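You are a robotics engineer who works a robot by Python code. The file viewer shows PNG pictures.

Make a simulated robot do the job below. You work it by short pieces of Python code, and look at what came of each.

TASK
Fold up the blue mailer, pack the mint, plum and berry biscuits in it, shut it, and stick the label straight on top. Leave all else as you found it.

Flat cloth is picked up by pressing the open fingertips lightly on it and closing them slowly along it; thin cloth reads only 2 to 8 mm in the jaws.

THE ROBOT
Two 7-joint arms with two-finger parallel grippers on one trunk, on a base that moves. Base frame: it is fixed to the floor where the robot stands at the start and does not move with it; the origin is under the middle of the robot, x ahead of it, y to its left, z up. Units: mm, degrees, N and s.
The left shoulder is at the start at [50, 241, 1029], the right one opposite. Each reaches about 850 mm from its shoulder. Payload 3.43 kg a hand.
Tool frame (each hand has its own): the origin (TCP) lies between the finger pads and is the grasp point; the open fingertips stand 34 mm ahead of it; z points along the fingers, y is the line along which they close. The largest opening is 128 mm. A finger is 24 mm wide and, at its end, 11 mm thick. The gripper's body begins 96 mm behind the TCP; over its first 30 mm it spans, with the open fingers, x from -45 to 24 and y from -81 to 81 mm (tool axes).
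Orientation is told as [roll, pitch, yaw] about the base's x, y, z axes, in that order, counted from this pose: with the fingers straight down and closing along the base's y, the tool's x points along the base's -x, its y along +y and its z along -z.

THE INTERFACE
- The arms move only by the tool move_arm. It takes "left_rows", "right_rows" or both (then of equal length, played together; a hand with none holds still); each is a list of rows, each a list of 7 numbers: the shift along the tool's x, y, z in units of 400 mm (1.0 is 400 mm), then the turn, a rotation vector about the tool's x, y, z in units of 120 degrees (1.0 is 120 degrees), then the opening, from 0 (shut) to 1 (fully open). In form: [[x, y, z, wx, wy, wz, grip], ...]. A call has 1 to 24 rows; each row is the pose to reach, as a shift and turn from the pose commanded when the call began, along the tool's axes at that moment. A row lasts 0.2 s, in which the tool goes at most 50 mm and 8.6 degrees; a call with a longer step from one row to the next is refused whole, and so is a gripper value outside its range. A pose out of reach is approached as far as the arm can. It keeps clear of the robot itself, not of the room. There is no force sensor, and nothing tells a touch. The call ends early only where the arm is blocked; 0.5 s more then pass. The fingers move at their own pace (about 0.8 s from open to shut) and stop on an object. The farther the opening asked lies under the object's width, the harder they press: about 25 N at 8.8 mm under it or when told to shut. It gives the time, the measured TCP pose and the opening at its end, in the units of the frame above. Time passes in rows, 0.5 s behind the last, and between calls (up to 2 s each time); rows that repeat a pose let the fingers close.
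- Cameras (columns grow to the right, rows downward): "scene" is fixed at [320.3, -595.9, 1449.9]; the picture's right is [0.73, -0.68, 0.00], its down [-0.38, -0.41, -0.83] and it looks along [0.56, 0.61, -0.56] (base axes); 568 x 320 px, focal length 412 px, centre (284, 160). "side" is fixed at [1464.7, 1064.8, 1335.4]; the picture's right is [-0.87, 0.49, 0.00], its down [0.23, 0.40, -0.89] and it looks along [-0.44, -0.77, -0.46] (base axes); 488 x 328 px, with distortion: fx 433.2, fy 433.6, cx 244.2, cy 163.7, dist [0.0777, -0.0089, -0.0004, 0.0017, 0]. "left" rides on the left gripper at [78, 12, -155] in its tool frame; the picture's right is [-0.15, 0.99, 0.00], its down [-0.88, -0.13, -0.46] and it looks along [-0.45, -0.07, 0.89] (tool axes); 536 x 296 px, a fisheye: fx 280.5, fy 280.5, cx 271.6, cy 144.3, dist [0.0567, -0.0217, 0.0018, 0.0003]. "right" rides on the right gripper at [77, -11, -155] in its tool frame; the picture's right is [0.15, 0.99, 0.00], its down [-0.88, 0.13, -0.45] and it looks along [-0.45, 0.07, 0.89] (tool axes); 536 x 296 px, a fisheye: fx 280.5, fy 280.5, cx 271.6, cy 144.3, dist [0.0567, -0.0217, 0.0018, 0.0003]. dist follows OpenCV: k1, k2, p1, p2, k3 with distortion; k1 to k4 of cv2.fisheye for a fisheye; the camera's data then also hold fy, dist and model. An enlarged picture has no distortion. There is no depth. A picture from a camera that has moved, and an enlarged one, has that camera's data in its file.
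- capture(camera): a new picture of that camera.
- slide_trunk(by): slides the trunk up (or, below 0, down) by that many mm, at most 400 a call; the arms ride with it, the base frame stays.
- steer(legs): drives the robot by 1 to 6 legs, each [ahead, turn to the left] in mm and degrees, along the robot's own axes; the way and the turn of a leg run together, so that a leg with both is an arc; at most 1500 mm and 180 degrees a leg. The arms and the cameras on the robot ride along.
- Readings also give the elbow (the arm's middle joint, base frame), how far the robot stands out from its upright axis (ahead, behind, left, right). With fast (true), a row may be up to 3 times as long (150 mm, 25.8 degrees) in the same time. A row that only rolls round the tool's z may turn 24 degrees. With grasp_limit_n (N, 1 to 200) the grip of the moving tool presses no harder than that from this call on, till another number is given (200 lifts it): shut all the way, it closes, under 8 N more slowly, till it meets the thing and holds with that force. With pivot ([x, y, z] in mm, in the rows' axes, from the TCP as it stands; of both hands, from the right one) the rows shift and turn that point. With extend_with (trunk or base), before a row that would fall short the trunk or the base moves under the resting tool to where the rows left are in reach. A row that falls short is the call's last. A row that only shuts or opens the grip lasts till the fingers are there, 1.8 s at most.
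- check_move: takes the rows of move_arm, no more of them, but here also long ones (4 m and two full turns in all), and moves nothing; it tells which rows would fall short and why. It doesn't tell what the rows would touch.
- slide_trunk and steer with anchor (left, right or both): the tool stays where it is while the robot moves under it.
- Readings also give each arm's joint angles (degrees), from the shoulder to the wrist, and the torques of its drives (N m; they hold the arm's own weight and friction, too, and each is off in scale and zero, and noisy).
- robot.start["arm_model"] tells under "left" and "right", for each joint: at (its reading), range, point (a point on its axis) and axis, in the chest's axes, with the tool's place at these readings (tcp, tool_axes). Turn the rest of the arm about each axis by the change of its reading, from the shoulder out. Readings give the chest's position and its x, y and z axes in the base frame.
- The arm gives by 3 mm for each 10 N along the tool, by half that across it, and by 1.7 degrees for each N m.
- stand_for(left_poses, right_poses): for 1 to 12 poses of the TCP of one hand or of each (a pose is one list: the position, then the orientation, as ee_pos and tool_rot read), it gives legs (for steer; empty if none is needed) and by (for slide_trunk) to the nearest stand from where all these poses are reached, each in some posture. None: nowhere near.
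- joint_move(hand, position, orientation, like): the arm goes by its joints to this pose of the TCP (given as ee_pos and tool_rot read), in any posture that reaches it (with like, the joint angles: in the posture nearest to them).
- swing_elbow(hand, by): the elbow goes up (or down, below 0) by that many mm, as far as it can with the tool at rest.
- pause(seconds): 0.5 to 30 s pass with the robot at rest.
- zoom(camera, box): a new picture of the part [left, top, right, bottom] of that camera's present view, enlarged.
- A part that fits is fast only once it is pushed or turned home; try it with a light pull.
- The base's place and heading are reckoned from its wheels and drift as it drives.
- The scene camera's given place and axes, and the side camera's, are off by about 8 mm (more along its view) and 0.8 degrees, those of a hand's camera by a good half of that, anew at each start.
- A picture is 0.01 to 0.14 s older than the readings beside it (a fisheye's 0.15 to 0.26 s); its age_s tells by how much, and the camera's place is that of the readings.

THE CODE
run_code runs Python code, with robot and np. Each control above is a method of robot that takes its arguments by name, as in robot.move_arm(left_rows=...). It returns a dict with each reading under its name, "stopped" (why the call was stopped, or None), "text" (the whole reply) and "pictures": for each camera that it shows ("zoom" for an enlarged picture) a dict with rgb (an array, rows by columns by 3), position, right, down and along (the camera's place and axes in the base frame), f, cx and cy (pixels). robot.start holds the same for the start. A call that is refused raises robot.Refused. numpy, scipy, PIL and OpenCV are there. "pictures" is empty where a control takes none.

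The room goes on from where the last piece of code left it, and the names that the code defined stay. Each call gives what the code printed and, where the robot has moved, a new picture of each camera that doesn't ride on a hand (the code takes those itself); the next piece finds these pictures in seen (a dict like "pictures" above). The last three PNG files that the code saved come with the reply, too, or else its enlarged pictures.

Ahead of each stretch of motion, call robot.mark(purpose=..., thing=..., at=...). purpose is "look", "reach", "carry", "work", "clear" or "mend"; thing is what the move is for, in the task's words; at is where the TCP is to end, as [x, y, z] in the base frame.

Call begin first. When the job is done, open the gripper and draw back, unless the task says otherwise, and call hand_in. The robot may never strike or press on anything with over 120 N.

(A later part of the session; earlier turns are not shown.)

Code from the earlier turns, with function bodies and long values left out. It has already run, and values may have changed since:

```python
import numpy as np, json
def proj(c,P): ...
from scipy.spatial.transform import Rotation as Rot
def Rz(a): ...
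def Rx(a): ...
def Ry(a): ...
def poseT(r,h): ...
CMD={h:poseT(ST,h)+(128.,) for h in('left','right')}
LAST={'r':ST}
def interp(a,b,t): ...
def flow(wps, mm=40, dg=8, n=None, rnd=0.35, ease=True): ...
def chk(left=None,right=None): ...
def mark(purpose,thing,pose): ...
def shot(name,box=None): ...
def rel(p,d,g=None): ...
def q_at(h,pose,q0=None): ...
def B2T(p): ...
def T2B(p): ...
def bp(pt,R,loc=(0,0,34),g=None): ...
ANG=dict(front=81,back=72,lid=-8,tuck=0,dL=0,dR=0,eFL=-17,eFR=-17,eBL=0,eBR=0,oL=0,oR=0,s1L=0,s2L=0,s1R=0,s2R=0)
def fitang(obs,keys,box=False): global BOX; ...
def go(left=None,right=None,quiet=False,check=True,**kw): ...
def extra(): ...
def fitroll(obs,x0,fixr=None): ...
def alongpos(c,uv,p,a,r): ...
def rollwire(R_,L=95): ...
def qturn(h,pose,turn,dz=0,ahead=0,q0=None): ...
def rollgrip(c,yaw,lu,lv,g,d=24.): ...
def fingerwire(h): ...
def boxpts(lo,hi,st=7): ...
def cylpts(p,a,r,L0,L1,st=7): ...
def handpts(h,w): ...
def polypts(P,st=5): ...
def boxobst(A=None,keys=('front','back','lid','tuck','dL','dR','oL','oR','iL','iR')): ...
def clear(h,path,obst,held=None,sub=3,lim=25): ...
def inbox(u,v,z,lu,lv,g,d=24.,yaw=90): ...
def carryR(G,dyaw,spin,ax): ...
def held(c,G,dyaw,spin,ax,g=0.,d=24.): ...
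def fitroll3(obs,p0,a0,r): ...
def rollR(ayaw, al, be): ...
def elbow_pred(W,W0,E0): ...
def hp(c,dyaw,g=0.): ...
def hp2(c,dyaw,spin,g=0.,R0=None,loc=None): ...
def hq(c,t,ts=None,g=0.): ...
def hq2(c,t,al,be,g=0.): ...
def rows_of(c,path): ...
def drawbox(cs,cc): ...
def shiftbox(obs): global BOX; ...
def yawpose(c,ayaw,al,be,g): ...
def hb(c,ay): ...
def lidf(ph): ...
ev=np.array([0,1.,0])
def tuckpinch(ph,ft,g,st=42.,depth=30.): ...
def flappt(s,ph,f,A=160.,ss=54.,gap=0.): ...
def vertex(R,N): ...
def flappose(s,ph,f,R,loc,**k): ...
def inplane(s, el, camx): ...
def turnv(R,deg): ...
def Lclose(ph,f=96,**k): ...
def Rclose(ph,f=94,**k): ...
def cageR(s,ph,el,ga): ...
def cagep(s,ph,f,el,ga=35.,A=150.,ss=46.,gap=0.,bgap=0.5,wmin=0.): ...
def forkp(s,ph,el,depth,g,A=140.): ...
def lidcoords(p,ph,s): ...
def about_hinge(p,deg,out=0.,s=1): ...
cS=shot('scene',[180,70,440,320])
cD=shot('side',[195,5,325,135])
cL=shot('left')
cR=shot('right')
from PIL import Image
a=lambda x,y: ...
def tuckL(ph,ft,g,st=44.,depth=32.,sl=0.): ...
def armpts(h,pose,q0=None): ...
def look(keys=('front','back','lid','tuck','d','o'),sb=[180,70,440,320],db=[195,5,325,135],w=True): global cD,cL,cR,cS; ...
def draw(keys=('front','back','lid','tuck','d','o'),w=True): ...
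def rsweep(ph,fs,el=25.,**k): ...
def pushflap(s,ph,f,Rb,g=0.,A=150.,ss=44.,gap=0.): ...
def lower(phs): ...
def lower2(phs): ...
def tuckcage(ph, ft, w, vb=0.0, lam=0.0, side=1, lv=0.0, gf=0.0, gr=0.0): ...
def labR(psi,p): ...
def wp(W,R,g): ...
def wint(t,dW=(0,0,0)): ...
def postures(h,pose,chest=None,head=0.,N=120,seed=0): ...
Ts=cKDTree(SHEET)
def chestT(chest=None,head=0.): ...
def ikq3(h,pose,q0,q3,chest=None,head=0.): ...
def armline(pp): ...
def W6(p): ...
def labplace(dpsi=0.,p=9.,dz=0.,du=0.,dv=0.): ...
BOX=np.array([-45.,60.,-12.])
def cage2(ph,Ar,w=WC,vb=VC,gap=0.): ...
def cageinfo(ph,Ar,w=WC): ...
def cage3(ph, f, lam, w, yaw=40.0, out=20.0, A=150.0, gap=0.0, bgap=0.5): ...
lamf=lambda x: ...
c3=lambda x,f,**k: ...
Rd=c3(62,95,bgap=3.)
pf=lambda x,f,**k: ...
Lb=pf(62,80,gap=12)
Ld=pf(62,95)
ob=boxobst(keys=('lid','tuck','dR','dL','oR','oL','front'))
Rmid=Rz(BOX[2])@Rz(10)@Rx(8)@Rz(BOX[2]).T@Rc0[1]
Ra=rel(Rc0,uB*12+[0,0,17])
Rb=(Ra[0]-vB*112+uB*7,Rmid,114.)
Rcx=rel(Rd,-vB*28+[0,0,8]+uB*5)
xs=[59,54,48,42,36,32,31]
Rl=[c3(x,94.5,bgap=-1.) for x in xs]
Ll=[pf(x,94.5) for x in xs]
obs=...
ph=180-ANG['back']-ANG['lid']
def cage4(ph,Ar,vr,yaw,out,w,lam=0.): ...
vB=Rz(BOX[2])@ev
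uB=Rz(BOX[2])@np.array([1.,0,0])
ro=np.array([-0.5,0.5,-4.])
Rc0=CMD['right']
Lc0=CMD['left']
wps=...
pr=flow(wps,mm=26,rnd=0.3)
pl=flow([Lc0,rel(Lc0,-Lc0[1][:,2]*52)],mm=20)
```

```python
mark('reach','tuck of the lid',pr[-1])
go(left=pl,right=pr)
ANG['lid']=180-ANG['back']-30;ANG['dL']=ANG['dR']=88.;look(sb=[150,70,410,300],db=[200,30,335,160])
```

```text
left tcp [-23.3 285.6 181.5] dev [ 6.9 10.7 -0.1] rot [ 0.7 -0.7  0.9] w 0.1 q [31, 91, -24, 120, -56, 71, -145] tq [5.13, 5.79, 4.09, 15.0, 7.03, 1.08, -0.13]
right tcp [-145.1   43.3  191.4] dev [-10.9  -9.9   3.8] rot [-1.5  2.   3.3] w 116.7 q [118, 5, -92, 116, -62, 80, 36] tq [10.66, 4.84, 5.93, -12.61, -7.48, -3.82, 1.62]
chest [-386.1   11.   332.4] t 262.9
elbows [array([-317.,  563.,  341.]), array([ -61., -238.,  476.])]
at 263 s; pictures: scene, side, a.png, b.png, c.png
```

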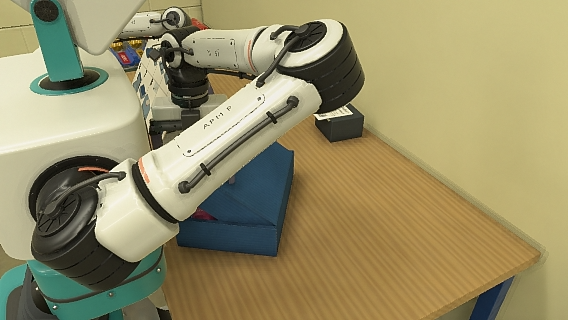

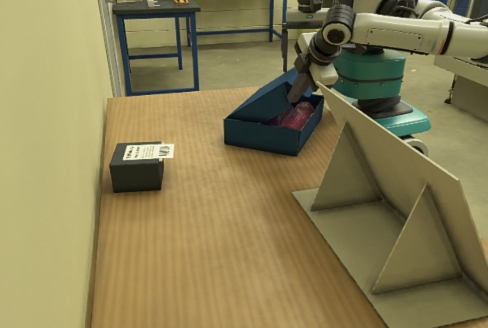

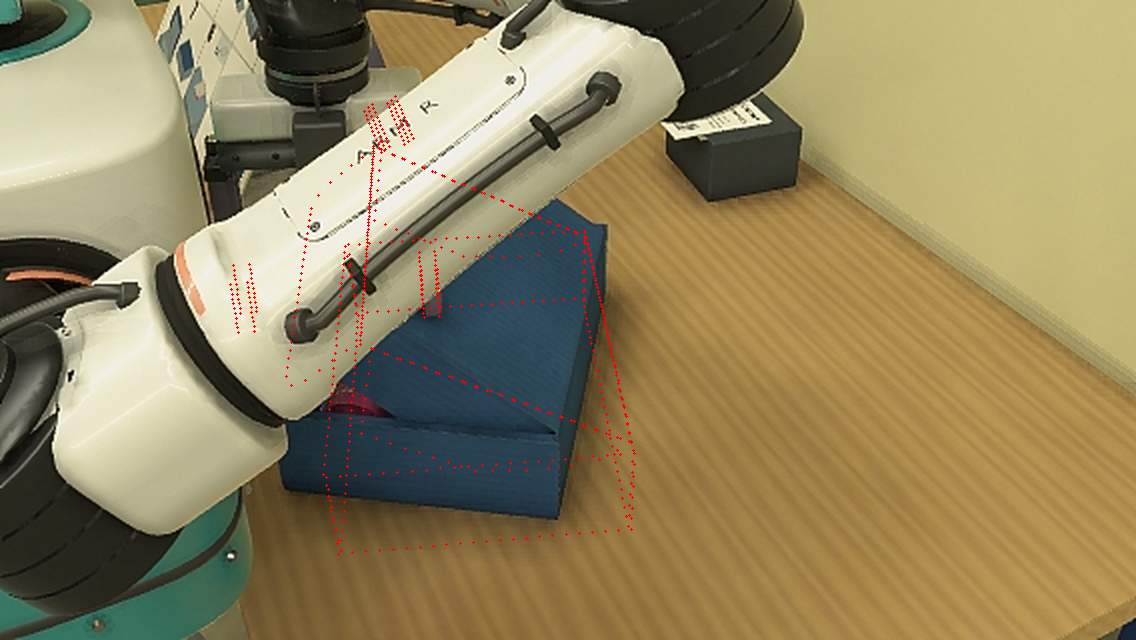

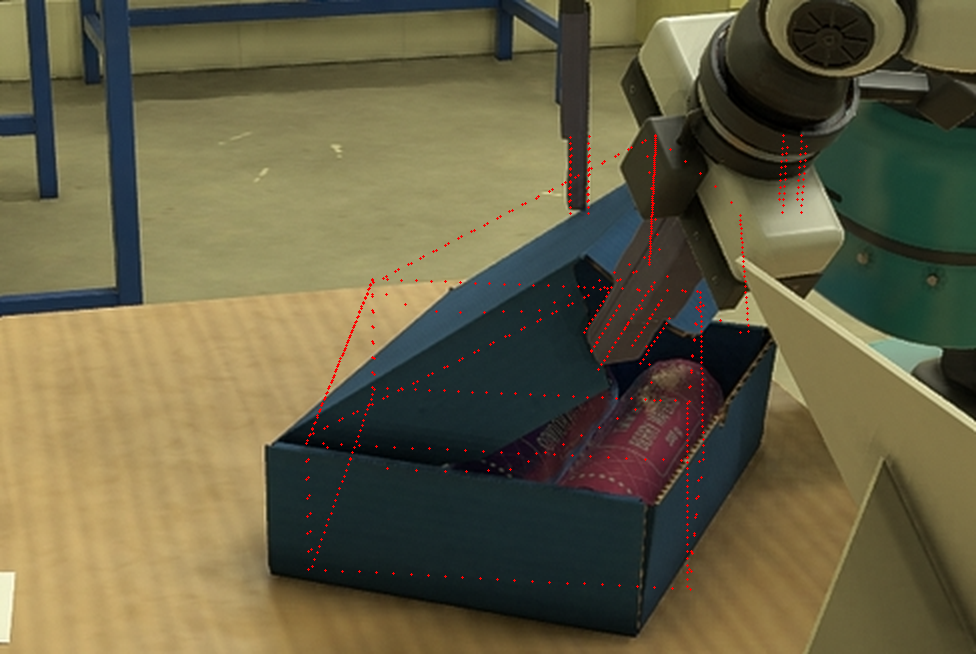

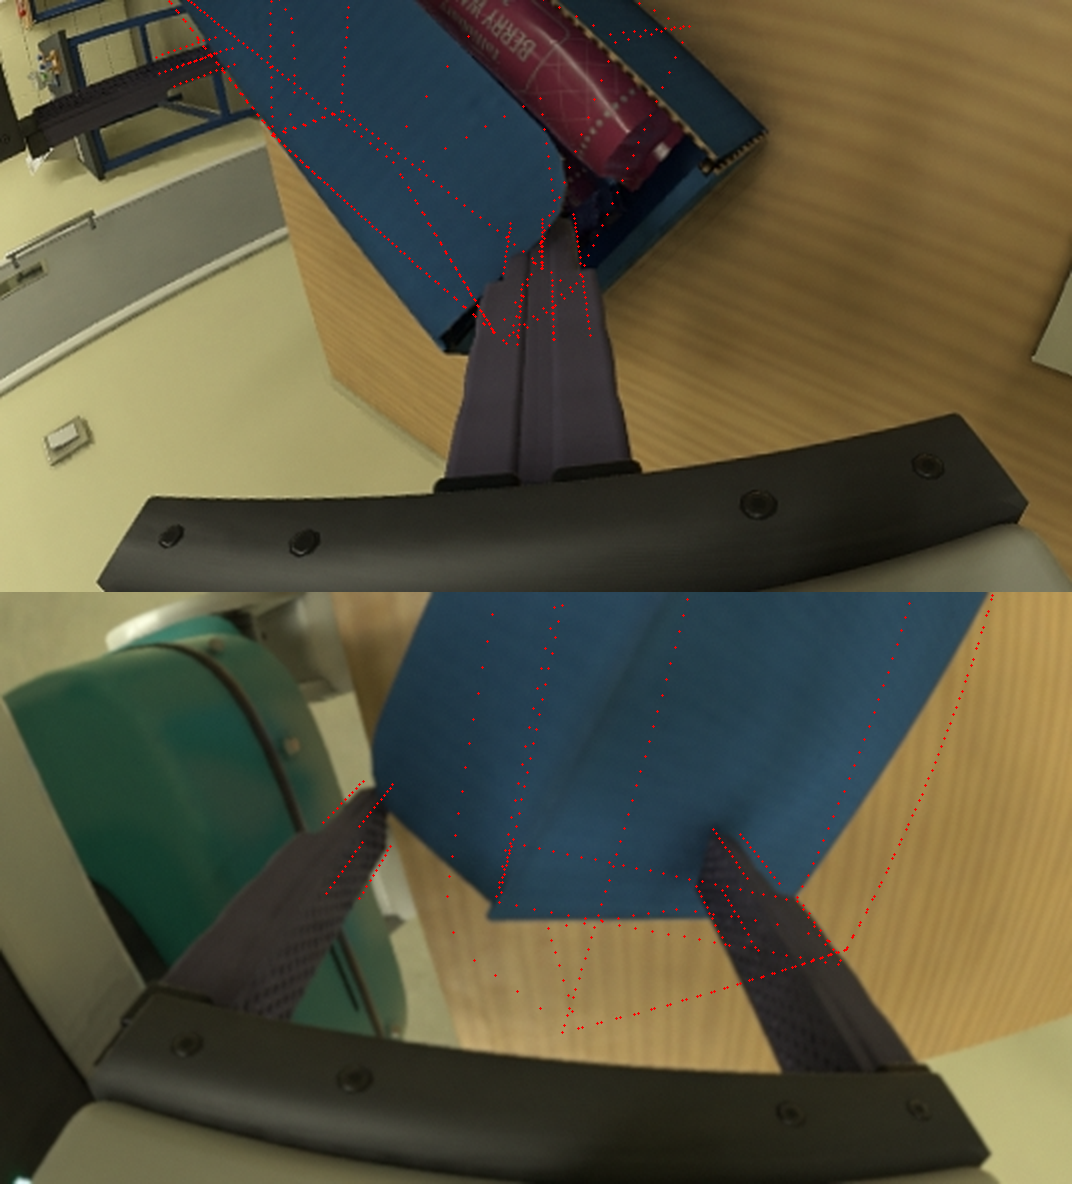

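```python
obs=[(cD,a(271,572),'floor',2),(cD,a(636,634),'floor',3),(cD,a(646,503),'front',2),(cD,a(585,256),'lid',2),(cD,a(777,331),'front',1),(cD,a(452,290),'back',1),
(cS,a(283,487),'floor',0),(cS,a(560,517),'floor',1),(cS,a(557,440),'back',1),(cS,a(607,226),'back',2),
(cL,a(441,349),'lid',2),(cL,a(768,131),'floor',3),(cL,a(706,167),'front',2),(cR,a(490,325),'lid',1)]
BOX=np.array([-40.,100.,-38.]);fitang(obs,['lid','front','back'],box=True);ph=180-ANG['back']-ANG['lid'];print(ph)
for h in('left','right'):
    p=poseT(LAST['r'],h)+(LAST['r'][h+'_gripper_width'],);clear(h,[p,p],boxobst(),sub=1);print(lidcoords(p,ph,1 if h=='left' else -1))
draw()
```

```text
{'lid': 54.2, 'front': 89.0, 'back': 89.5} [-32.7 111.4 -36.5] [ 1.3  0.7 -0.6  1.7  0.9 -0.5 -2.9 -0.  -2.3  0.5 -0.1  1.1  0.7  0.5
 -5.3  0.9 -2.1 -0.3 -2.1  1.   0.8  0.2 -2.8  0.2 -0.6 -0.9  1.5 -0.6]
36.24499986375011
clearance {('fingers', 'lid'): (23.2, 0.0), ('fingers', 'tuck'): (0.8, 1.0), ('fingers', 'dL'): (0.9, 1.0)}
[(197, 58, 2), (196, 49, -4), (196, 49, -4), (195, 40, -10)]
clearance {('fingers', 'lid'): (1.8, 1.0), ('fingers', 'tuck'): (1.5, 1.0), ('fingers', 'dR'): (19.6, 0.0)}
[(119, -9, -34), (128, -3, -30), (219, 61, 6), (227, 66, 9)]
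at 263 s; pictures: a.png, b.png, c.png
```

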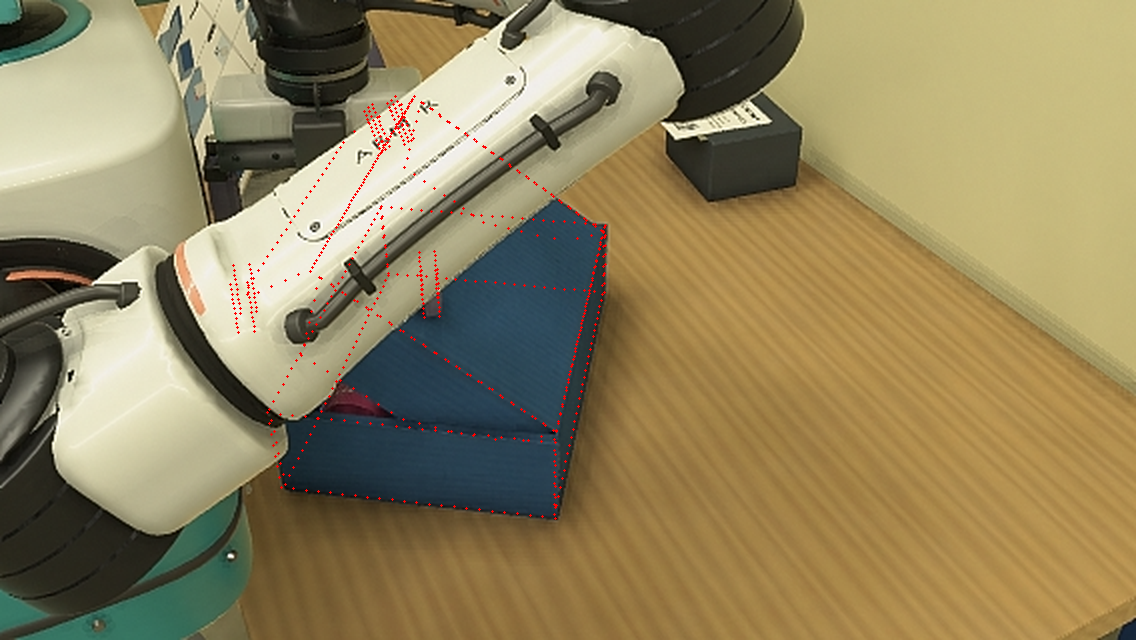

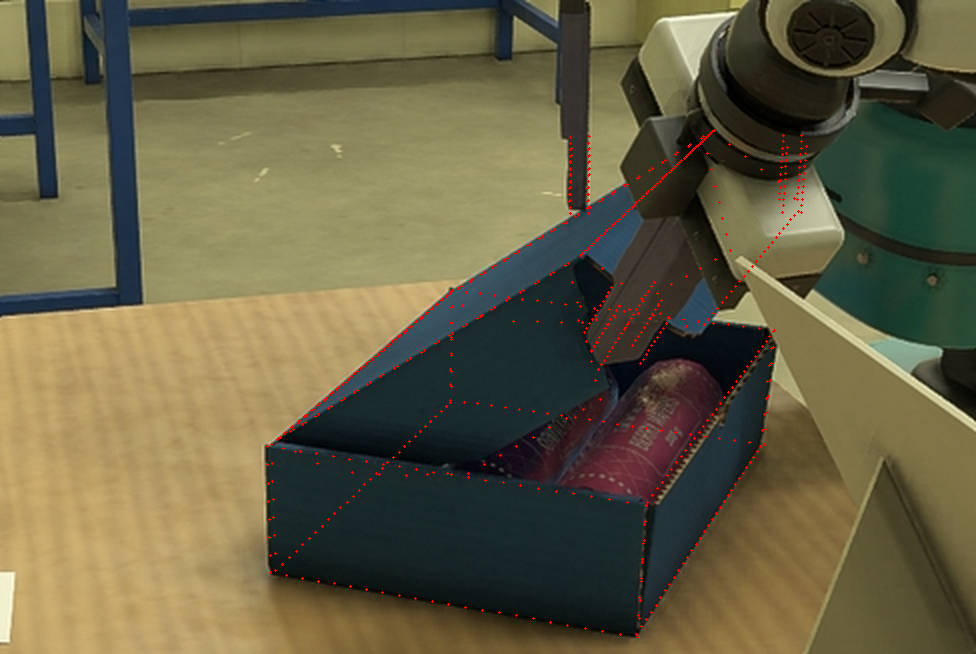

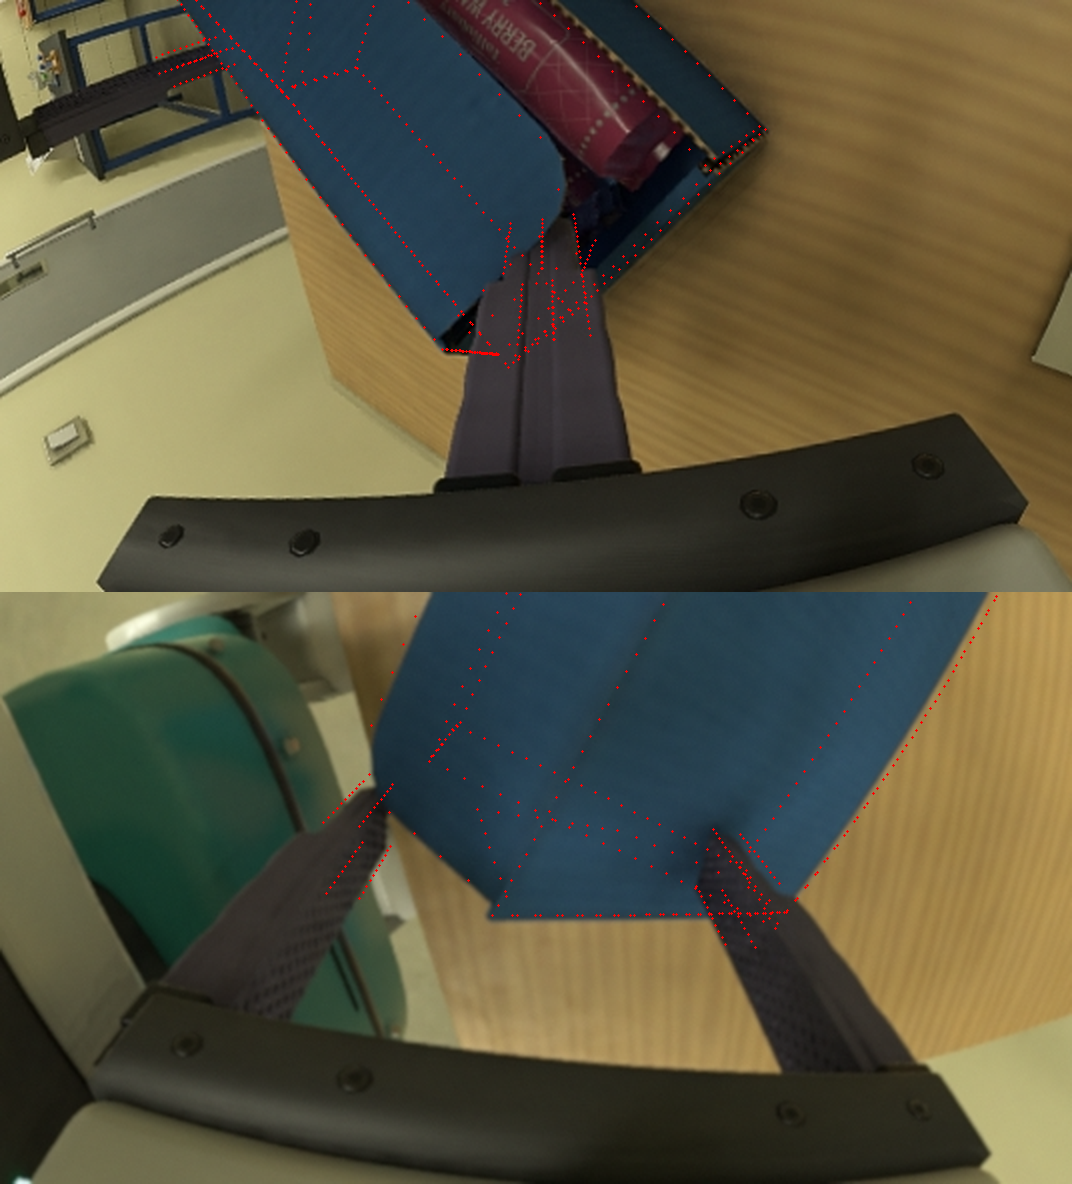

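```python
uv=proj(shot('side'),B2T([-10,140,95]))[0];z1=shot('side',[uv[0]-26,uv[1]-22,uv[0]+34,uv[1]+18])
uv=proj(shot('scene'),B2T([0,-140,85]))[0];z2=shot('scene',[uv[0]-44,uv[1]-22,uv[0]+36,uv[1]+23])
z3=shot('left',[220,40,400,190])
g=lambda z,k:Image.fromarray((255*(z['rgb']/255.)**k).astype(np.uint8)).resize((z['rgb'].shape[1]*2,z['rgb'].shape[0]*2),Image.LANCZOS)
g(z1,0.6).save('/tmp/a.png');g(z2,0.65).save('/tmp/b.png');g(z3,0.6).save('/tmp/c.png')
```

```text
at 263 s; pictures: a.png, b.png, c.png
```

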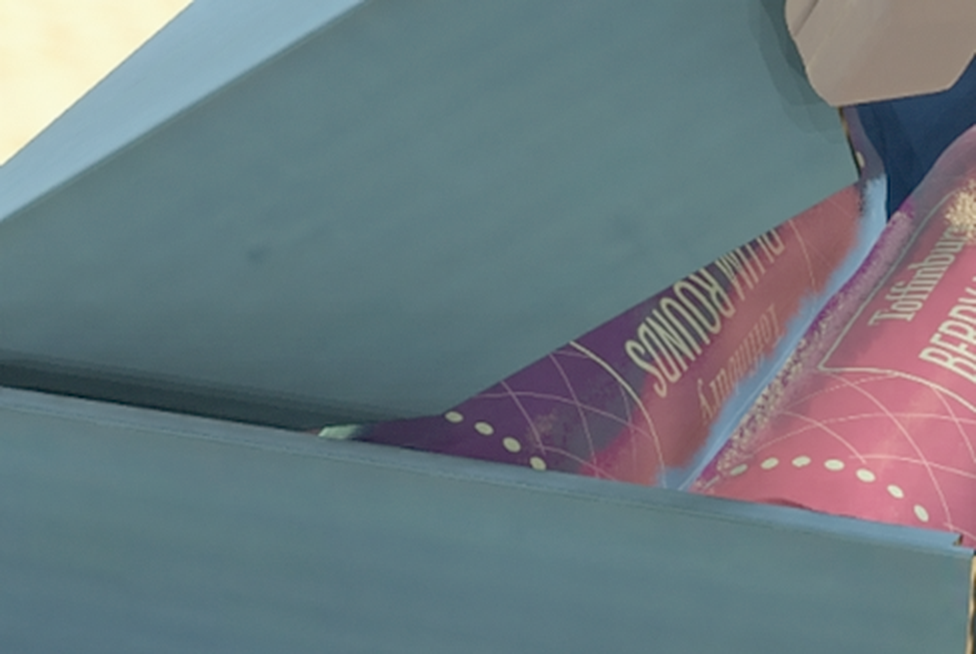

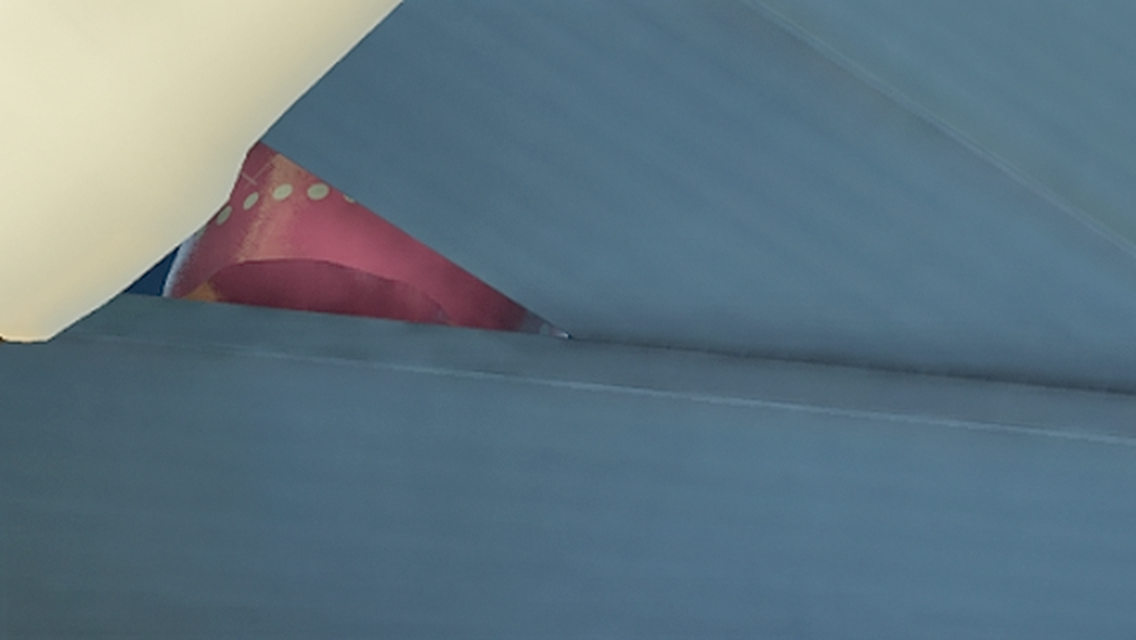

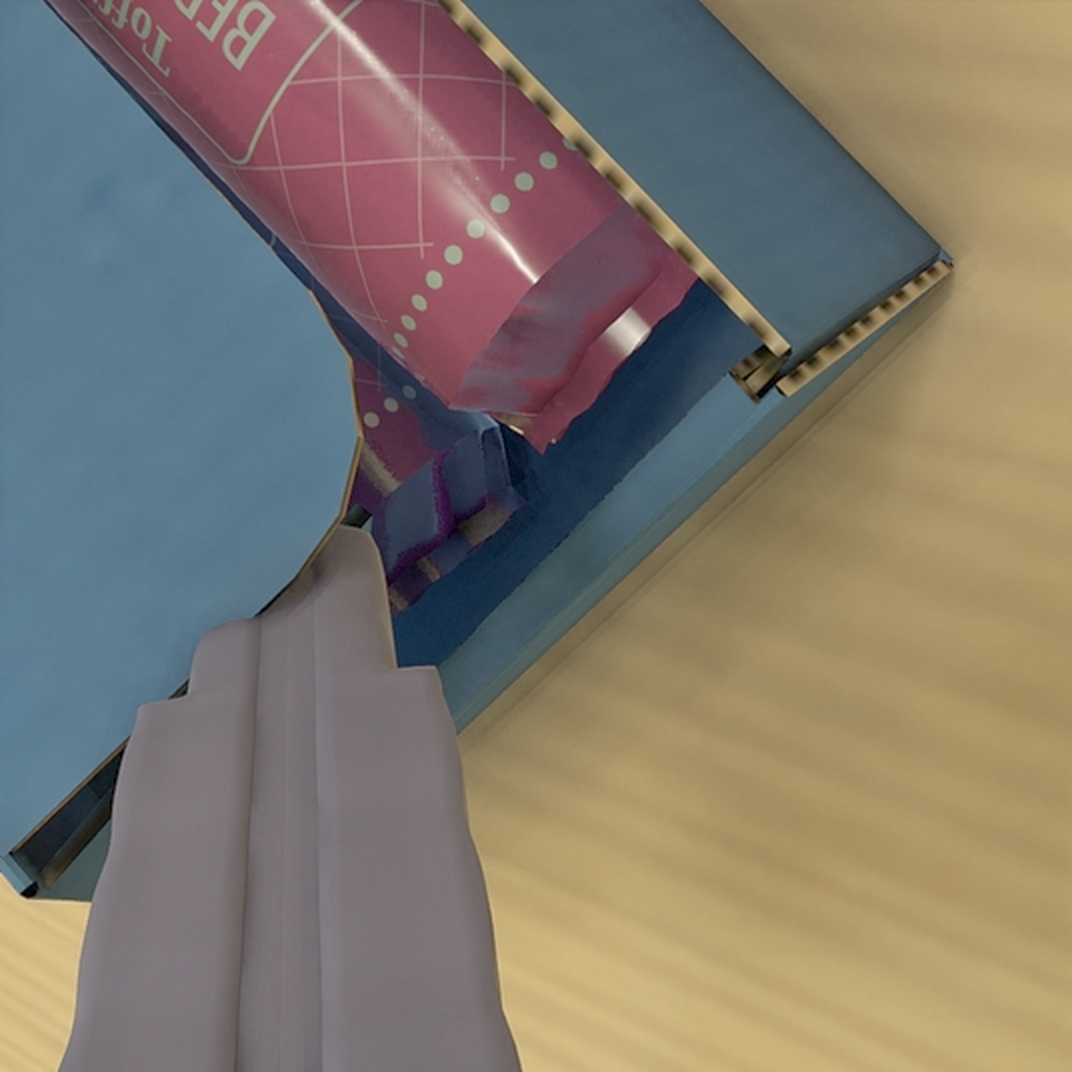

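```python
vB=Rz(BOX[2])@ev;uB=Rz(BOX[2])@np.array([1.,0,0]);RB=Rz(BOX[2])
Rm=poseT(LAST['r'],'right');Lm=poseT(LAST['r'],'left');ro=np.array([0.,1.,-3.]);lo=np.array([1.,-0.5,-1.])
H,a_,n_=lidf(ph);Rmb=RB.T@Rm[1];sg=-np.sign(Rmb[:,1]@n_)
rearc=lambda w:np.array([[x,sg*(w/2+y),33.3] for x in(-11.3,11.3) for y in(0.5,10.5)])
Cs=np.array([T2B(Rm[0]+Rm[1]@c)-H for c in rearc(116.7)]);k0=int(np.argmax(Cs@n_));print(k0,(Cs@a_).round(1),(Cs@n_).round(1),Cs[:,1].round(1))
AC,NC,VCc=Cs[k0]@a_,Cs[k0]@n_,Cs[k0][1]
def hold(x,yaw=0.,away=0.,w=116.,dn=0.):
    H,a_,n_=lidf(x);R=Rz(yaw)@Rot.from_rotvec(np.radians(away)*-sg*np.cross(Rmb[:,1],[0,0,1.])).as_matrix()@Rmb
    C=rearc(w)@R.T;p=H+a_*AC+n_*(NC+dn)+ev*VCc-C[k0];p=p-n_*((C-C[k0])@n_).max()
    return (B2T(p)+ro,RB@R,w)
print(hold(31,6,12)[1][:,2].round(2),hold(31,0,0)[1][:,2].round(2))
def pushtuck(x,f,R,st,v,gap=0.):
    H,a_,n_=lidf(x);fr=np.radians(f);t=a_*np.cos(fr)+n_*np.sin(fr);m=a_*np.sin(fr)-n_*np.cos(fr);Rb=RB.T@R
    V=np.array([Rb[:,0]*i+Rb[:,1]*j for i in(-11.3,11.3) for j in(-10.5,10.5)])
    return rel(bp(H+a_*209.8+t*st+m*(1.5+gap)+ev*v-V[np.argmin(V@m)]+Rb[:,2]*0.7,Rb,(0,0,34),0.),lo)
RT=labR(-100,50)
for x,f,st in((31,68,50),(26,90,48),(23,104,46),(17,100,30)):
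    p=pushtuck(x,f,RT,st,35);q,pp=armpts('left',p);print(x,q,pp[3].round(),pp[5].round(),Ts.query(armline(pp))[0].min().round(),end=' ')
    r_=hold(x,6,12);hp_=np.vstack(list(handpts('right',116).values()))@r_[1].T+r_[0]
    clear('left',[p,p],{**boxobst({'lid':180-ANG['back']-x,'tuck':f},keys=('lid','front','oL')),'rh':hp_},sub=1,lim=60)
for x in(31,23,10,0,-1.5):
    p=hold(x,6,12);print(x,p[0].round(),q_at('right',p)[0],end=' ');clear('right',[p,p],boxobst({'lid':180-ANG['back']-x,'tuck':70 if x>25 else 92,'dR':88},keys=('tuck','dR','oR','front')),sub=1)
chk(right=[hold(32),hold(31,6,12),hold(23,6,12),hold(10,6,12),hold(-1.5,6,12)],left=[pushtuck(x,f,RT,st,35) for x,f,st in((31,68,50),(26,90,48),(23,104,46),(17,100,30))])
```

```text
2 [125.2 117.4 130.4 122.6] [ -6.  -11.4  -1.2  -6.6] [-115.4 -112.3  -93.9  -90.8]
[-0.23  0.01 -0.97] [-0.03 -0.03 -1.  ]
31 [  31.   90.  -23.  133.  -50.   74. -150.] [-315.  562.  335.] [-84. 371. 368.] 163.0 clearance {('fingers', 'lid'): (35.4, 0.0)}
26 [  27.   90.  -29.  131.  -55.   70. -156.] [-314.  562.  332.] [-76. 380. 323.] 128.0 clearance {('fingers', 'lid'): (29.9, 0.0), ('fingers', 'front'): (34.0, 1.0), ('body', 'lid'): (56.6, 0.0)}
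23 [  15.   83.  -16.  130.  -61.   73. -153.] [-305.  559.  296.] [-68. 374. 313.] 123.0 clearance {('fingers', 'lid'): (18.1, 0.0), ('fingers', 'front'): (21.1, 0.0), ('body', 'lid'): (45.7, 0.0)}
17 [  18.   87.  -21.  130.  -59.   70. -156.] [-309.  561.  316.] [-71. 379. 312.] 121.0 clearance {('fingers', 'lid'): (11.5, 1.0), ('fingers', 'front'): (16.1, 0.0), ('body', 'lid'): (55.3, 1.0)}
31 [-142.   40.  190.] [113.   9. -93. 112. -55.  79.  20.] clearance {('fingers', 'tuck'): (12.5, 0.0), ('fingers', 'dR'): (20.8, 1.0)}
23 [-149.   45.  174.] [111.   8. -94. 113. -58.  78.  22.] clearance {('fingers', 'dR'): (20.6, 0.0)}
10 [-156.   50.  146.] [107.   6. -95. 114. -63.  76.  25.] clearance {('fingers', 'dR'): (20.6, 1.0)}
0 [-158.   52.  125.] [104.   5. -96. 114. -66.  75.  26.] clearance {('fingers', 'dR'): (20.6, 1.0)}
-1.5 [-158.   52.  122.] [103.   5. -97. 114. -67.  75.  26.] clearance {('fingers', 'dR'): (20.6, 1.0)}
5 rows: every row is in reach
at 263 s; pictures: scene, side
```

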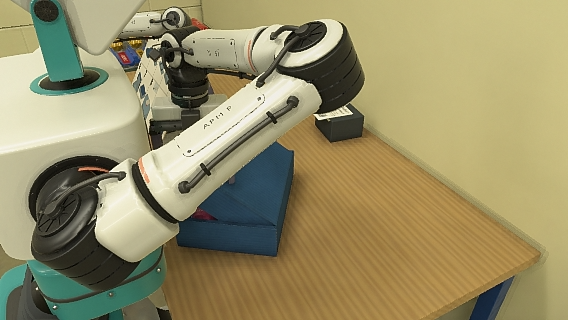

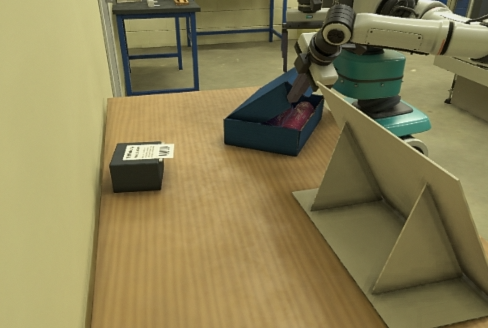

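```python
X1=31.
def h2(x,yaw=6.,away=12.,dn=0.):
    p=hold(x,yaw,away,115.,dn);return (p[0],p[1],114.)
Lr=(Lm[0]+lo,Lm[1],0.)
Lar=lambda x:about_hinge(Lr,x-ph)
print((Lar(X1)[0]-Lr[0]).round(1))
ph1R=[interp(CMD['right'],h2(ph-0.5,0,0),0.7),h2(ph-2,0,0),h2(X1+0.5,0,0)]
ph1L=[interp(CMD['left'],Lar(ph-0.5),0.7),Lar(ph-2),Lar(X1+0.5)]
La=rel(Lar(X1),vB*24-uB*4+[0,0,4]);Lb=rel(Lar(X1),vB*20-uB*66+[0,0,12]);Lb=(Lb[0],interp(Lr,(Lr[0],RT,0),0.4)[1],0.)
Lcx=pushtuck(X1,68,RT,50,50,gap=24);Ld=pushtuck(X1,68,RT,50,35,gap=7)
pl=flow([Lar(X1+0.5),La,Lb,Lcx,Ld],mm=32,rnd=0.3)
pr=[h2(X1,3,4),h2(X1,5,8),h2(X1)]
ob=boxobst({'lid':180-ANG['back']-X1,'tuck':68,'dL':88},keys=('lid','tuck','dL','oL','front'))
q=None
for p in pl:
    q,pp=armpts('left',p,q);print(lidcoords(p,X1,1)[1],q,Ts.query(armline(pp))[0].min().round(),end=' ');clear('left',[p,p],ob,sub=1)
clear('left',pl[1:],ob,sub=6)
chk(left=ph1L+pl,right=ph1R+pr)
```

```text
[ -6.8   5.1 -18.8]
(200, 50, 14) [  38.   93.  -37.  117.  -54.   69. -152.] 96.0 clearance {('fingers', 'tuck'): (12.1, 1.0), ('fingers', 'dL'): (12.0, 1.0)}
(227, 61, 18) [  58.   96.  -57.  116.  -51.   73. -159.] 104.0 clearance {('fingers', 'tuck'): (11.5, 0.0)}
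(254, 71, 9) [  78.   99.  -74.  117.  -50.   79. -163.] 122.0 clearance {('fingers', 'tuck'): (22.6, 0.0)}
(260, 64, -20) [  85.   99.  -79.  121.  -49.   81. -161.] 131.0 clearance {('fingers', 'tuck'): (17.7, 1.0)}
(260, 53, -48) [  86.   97.  -78.  125.  -48.   81. -157.] 140.0 clearance {('fingers', 'tuck'): (17.6, 0.0)}
(259, 43, -77) [  84.   95.  -74.  129.  -47.   80. -154.] 155.0 clearance {('fingers', 'tuck'): (20.6, 0.0)}
(252, 38, -105) [  80.   92.  -69.  132.  -48.   77. -151.] 168.0 clearance {('fingers', 'tuck'): (15.0, 1.0)}
(244, 41, -113) [  75.   91.  -65.  133.  -49.   75. -149.] 169.0 clearance {('fingers', 'tuck'): (6.1, 0.0)}
clearance {('fingers', 'tuck'): (6.1, 6.0)}
11 rows: every row is in reach
at 263 s; pictures: scene, side
```

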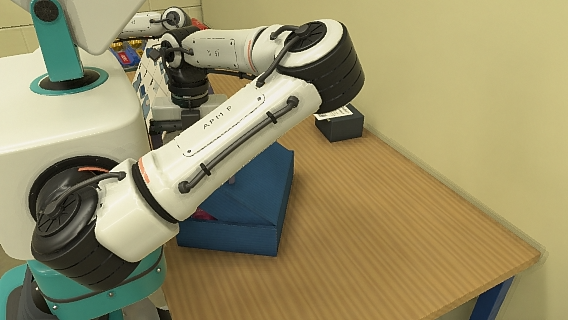

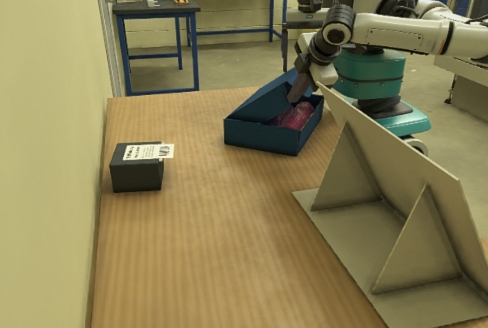

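```python
mark('mend','tuck of the lid (ease the squeeze, keep the lid down)',h2(X1))
go(left=ph1L+[interp(Lar(X1+0.5),La,0.4),interp(Lar(X1+0.5),La,0.8),La],right=ph1R+pr)
ANG['lid']=180-ANG['back']-X1;look(sb=[150,70,410,300],db=[200,30,335,160])
```

```text
left tcp [-19.5 311.4 166.9] dev [-1.4 -0.5  1.2] rot [-0.   0.3 -0.1] w 0.1 q [29, 94, -28, 116, -53, 69, -154] tq [5.52, 11.48, 4.39, 0.68, 0.68, -0.03, -0.04]
right tcp [-140.5   39.4  194.3] dev [ 1.3 -0.7  4.7] rot [0.6 0.1 0.2] w 114.3 q [110, 10, -91, 112, -57, 82, 21] tq [9.95, 1.17, 6.15, -1.26, 0.48, -0.08, 0.01]
chest [-385.9   12.1  334.4] t 265.2
elbows [array([-327.,  564.,  355.]), array([ -45., -262.,  439.])]
at 265 s; pictures: scene, side, a.png, b.png, c.png
```

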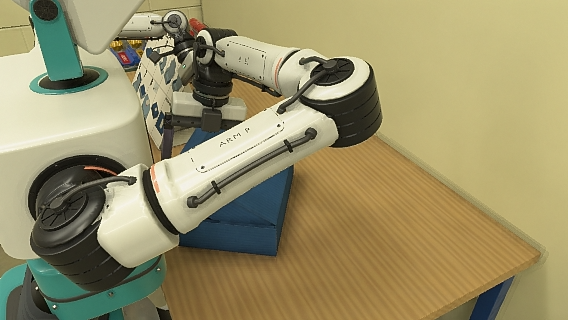

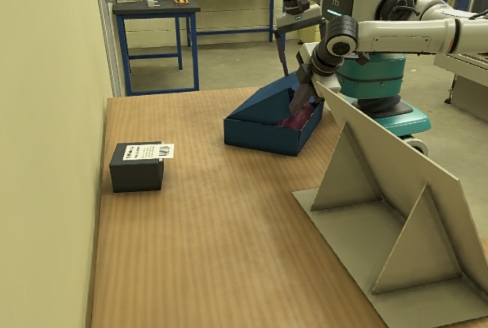

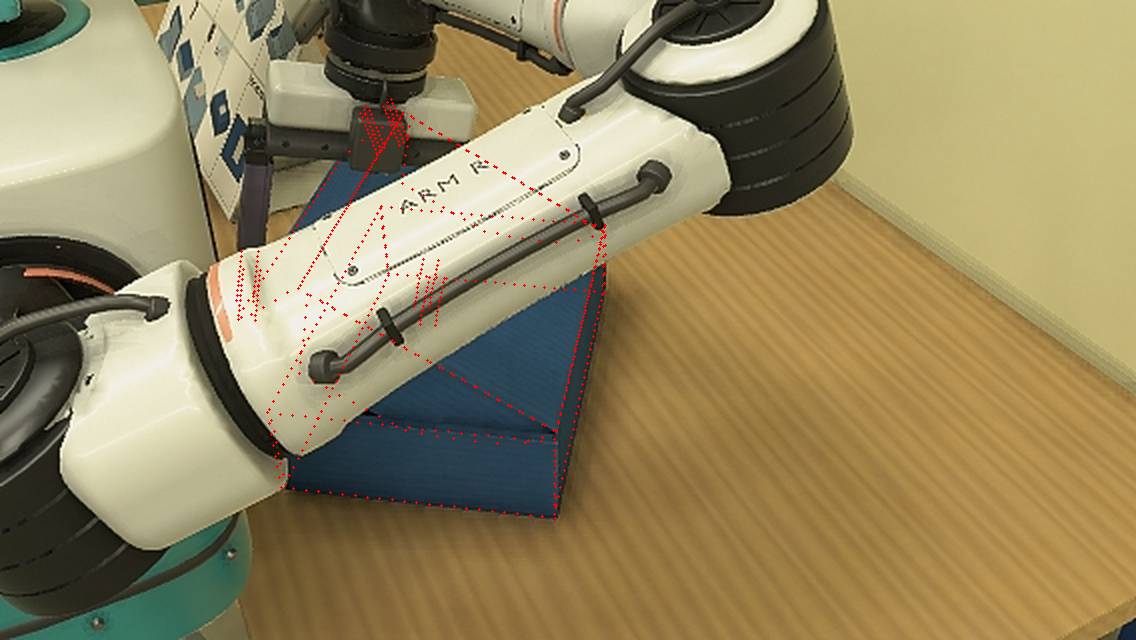

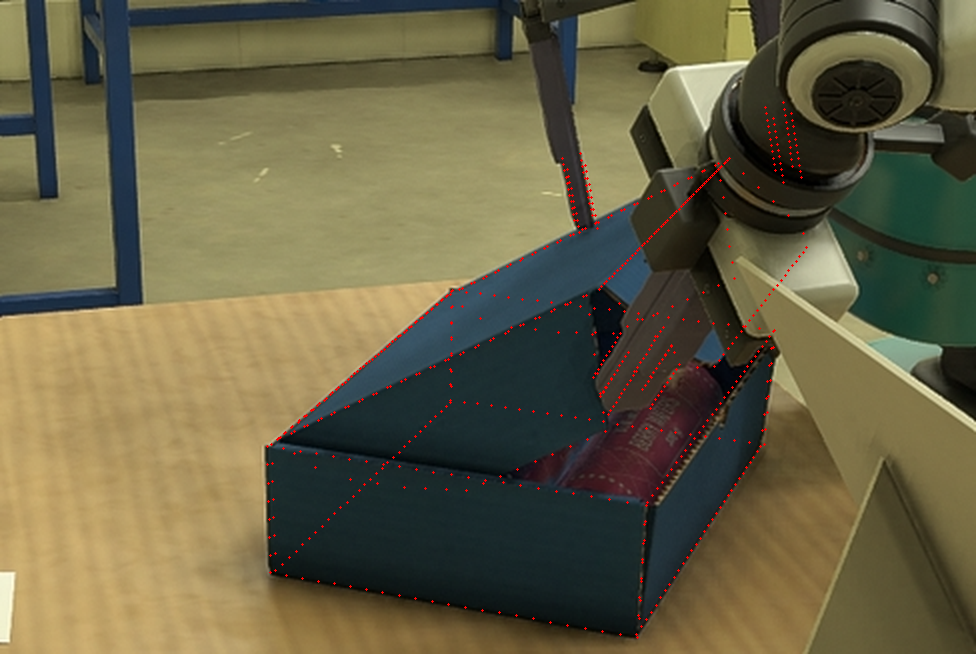

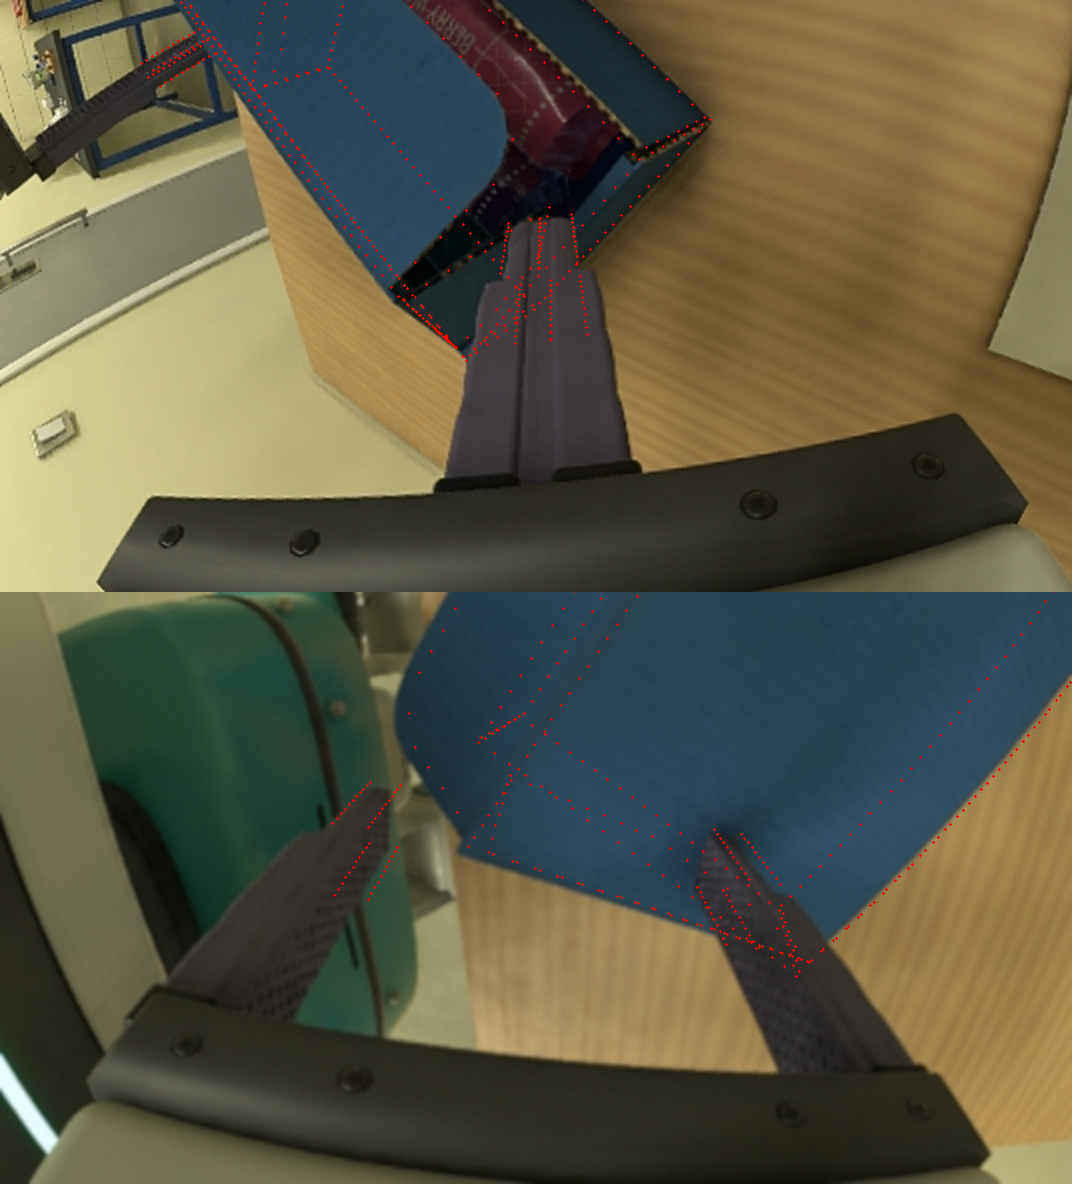

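```python
Ld=pushtuck(X1+.5,68,RT,48,35,gap=5)
pl=flow([CMD['left'],Lb,Lcx,Ld],mm=32,rnd=0.3)
seq=[(30.5,76),(28.5,87),(26,97),(24,103),(23.5,105)]
Lt_=[pushtuck(x+.5,f,RT,48,35) for x,f in seq];Rt_=[h2(x) for x,f in seq]
clear('left',pl[:-1],boxobst({'tuck':68,'dL':88},keys=('lid','tuck','dL','oL','front')),sub=6)
mark('work','tuck of the lid (fold it in behind the front wall)',Lt_[-1])
go(left=pl+Lt_,right=[CMD['right']]*len(pl)+Rt_)
ANG['lid']=180-ANG['back']-24;ANG['tuck']=105.;look(sb=[150,70,410,300],db=[200,30,335,160])
```

```text
clearance {('fingers', 'tuck'): (10.8, 0.2)}
left tcp [-97.  223.6 135.9] dev [-4.4 -2.4  1.7] rot [-0.4  0.7 -0.2] w 0.1 q [24, 86, -26, 130, -58, 71, -154] tq [6.05, 9.73, 4.48, -0.24, -0.22, -0.47, 0.04]
right tcp [-147.3   43.6  179.5] dev [ 0.9 -1.2  5. ] rot [0.2 0.1 0.3] w 114.3 q [109, 8, -92, 112, -58, 80, 23] tq [9.74, 0.8, 5.97, -1.51, 0.39, -0.21, -0.01]
chest [-386.2   12.1  334.4] t 267.9
elbows [array([-306.,  562.,  311.]), array([ -44., -256.,  438.])]
at 268 s; pictures: scene, side, a.png, b.png, c.png
```

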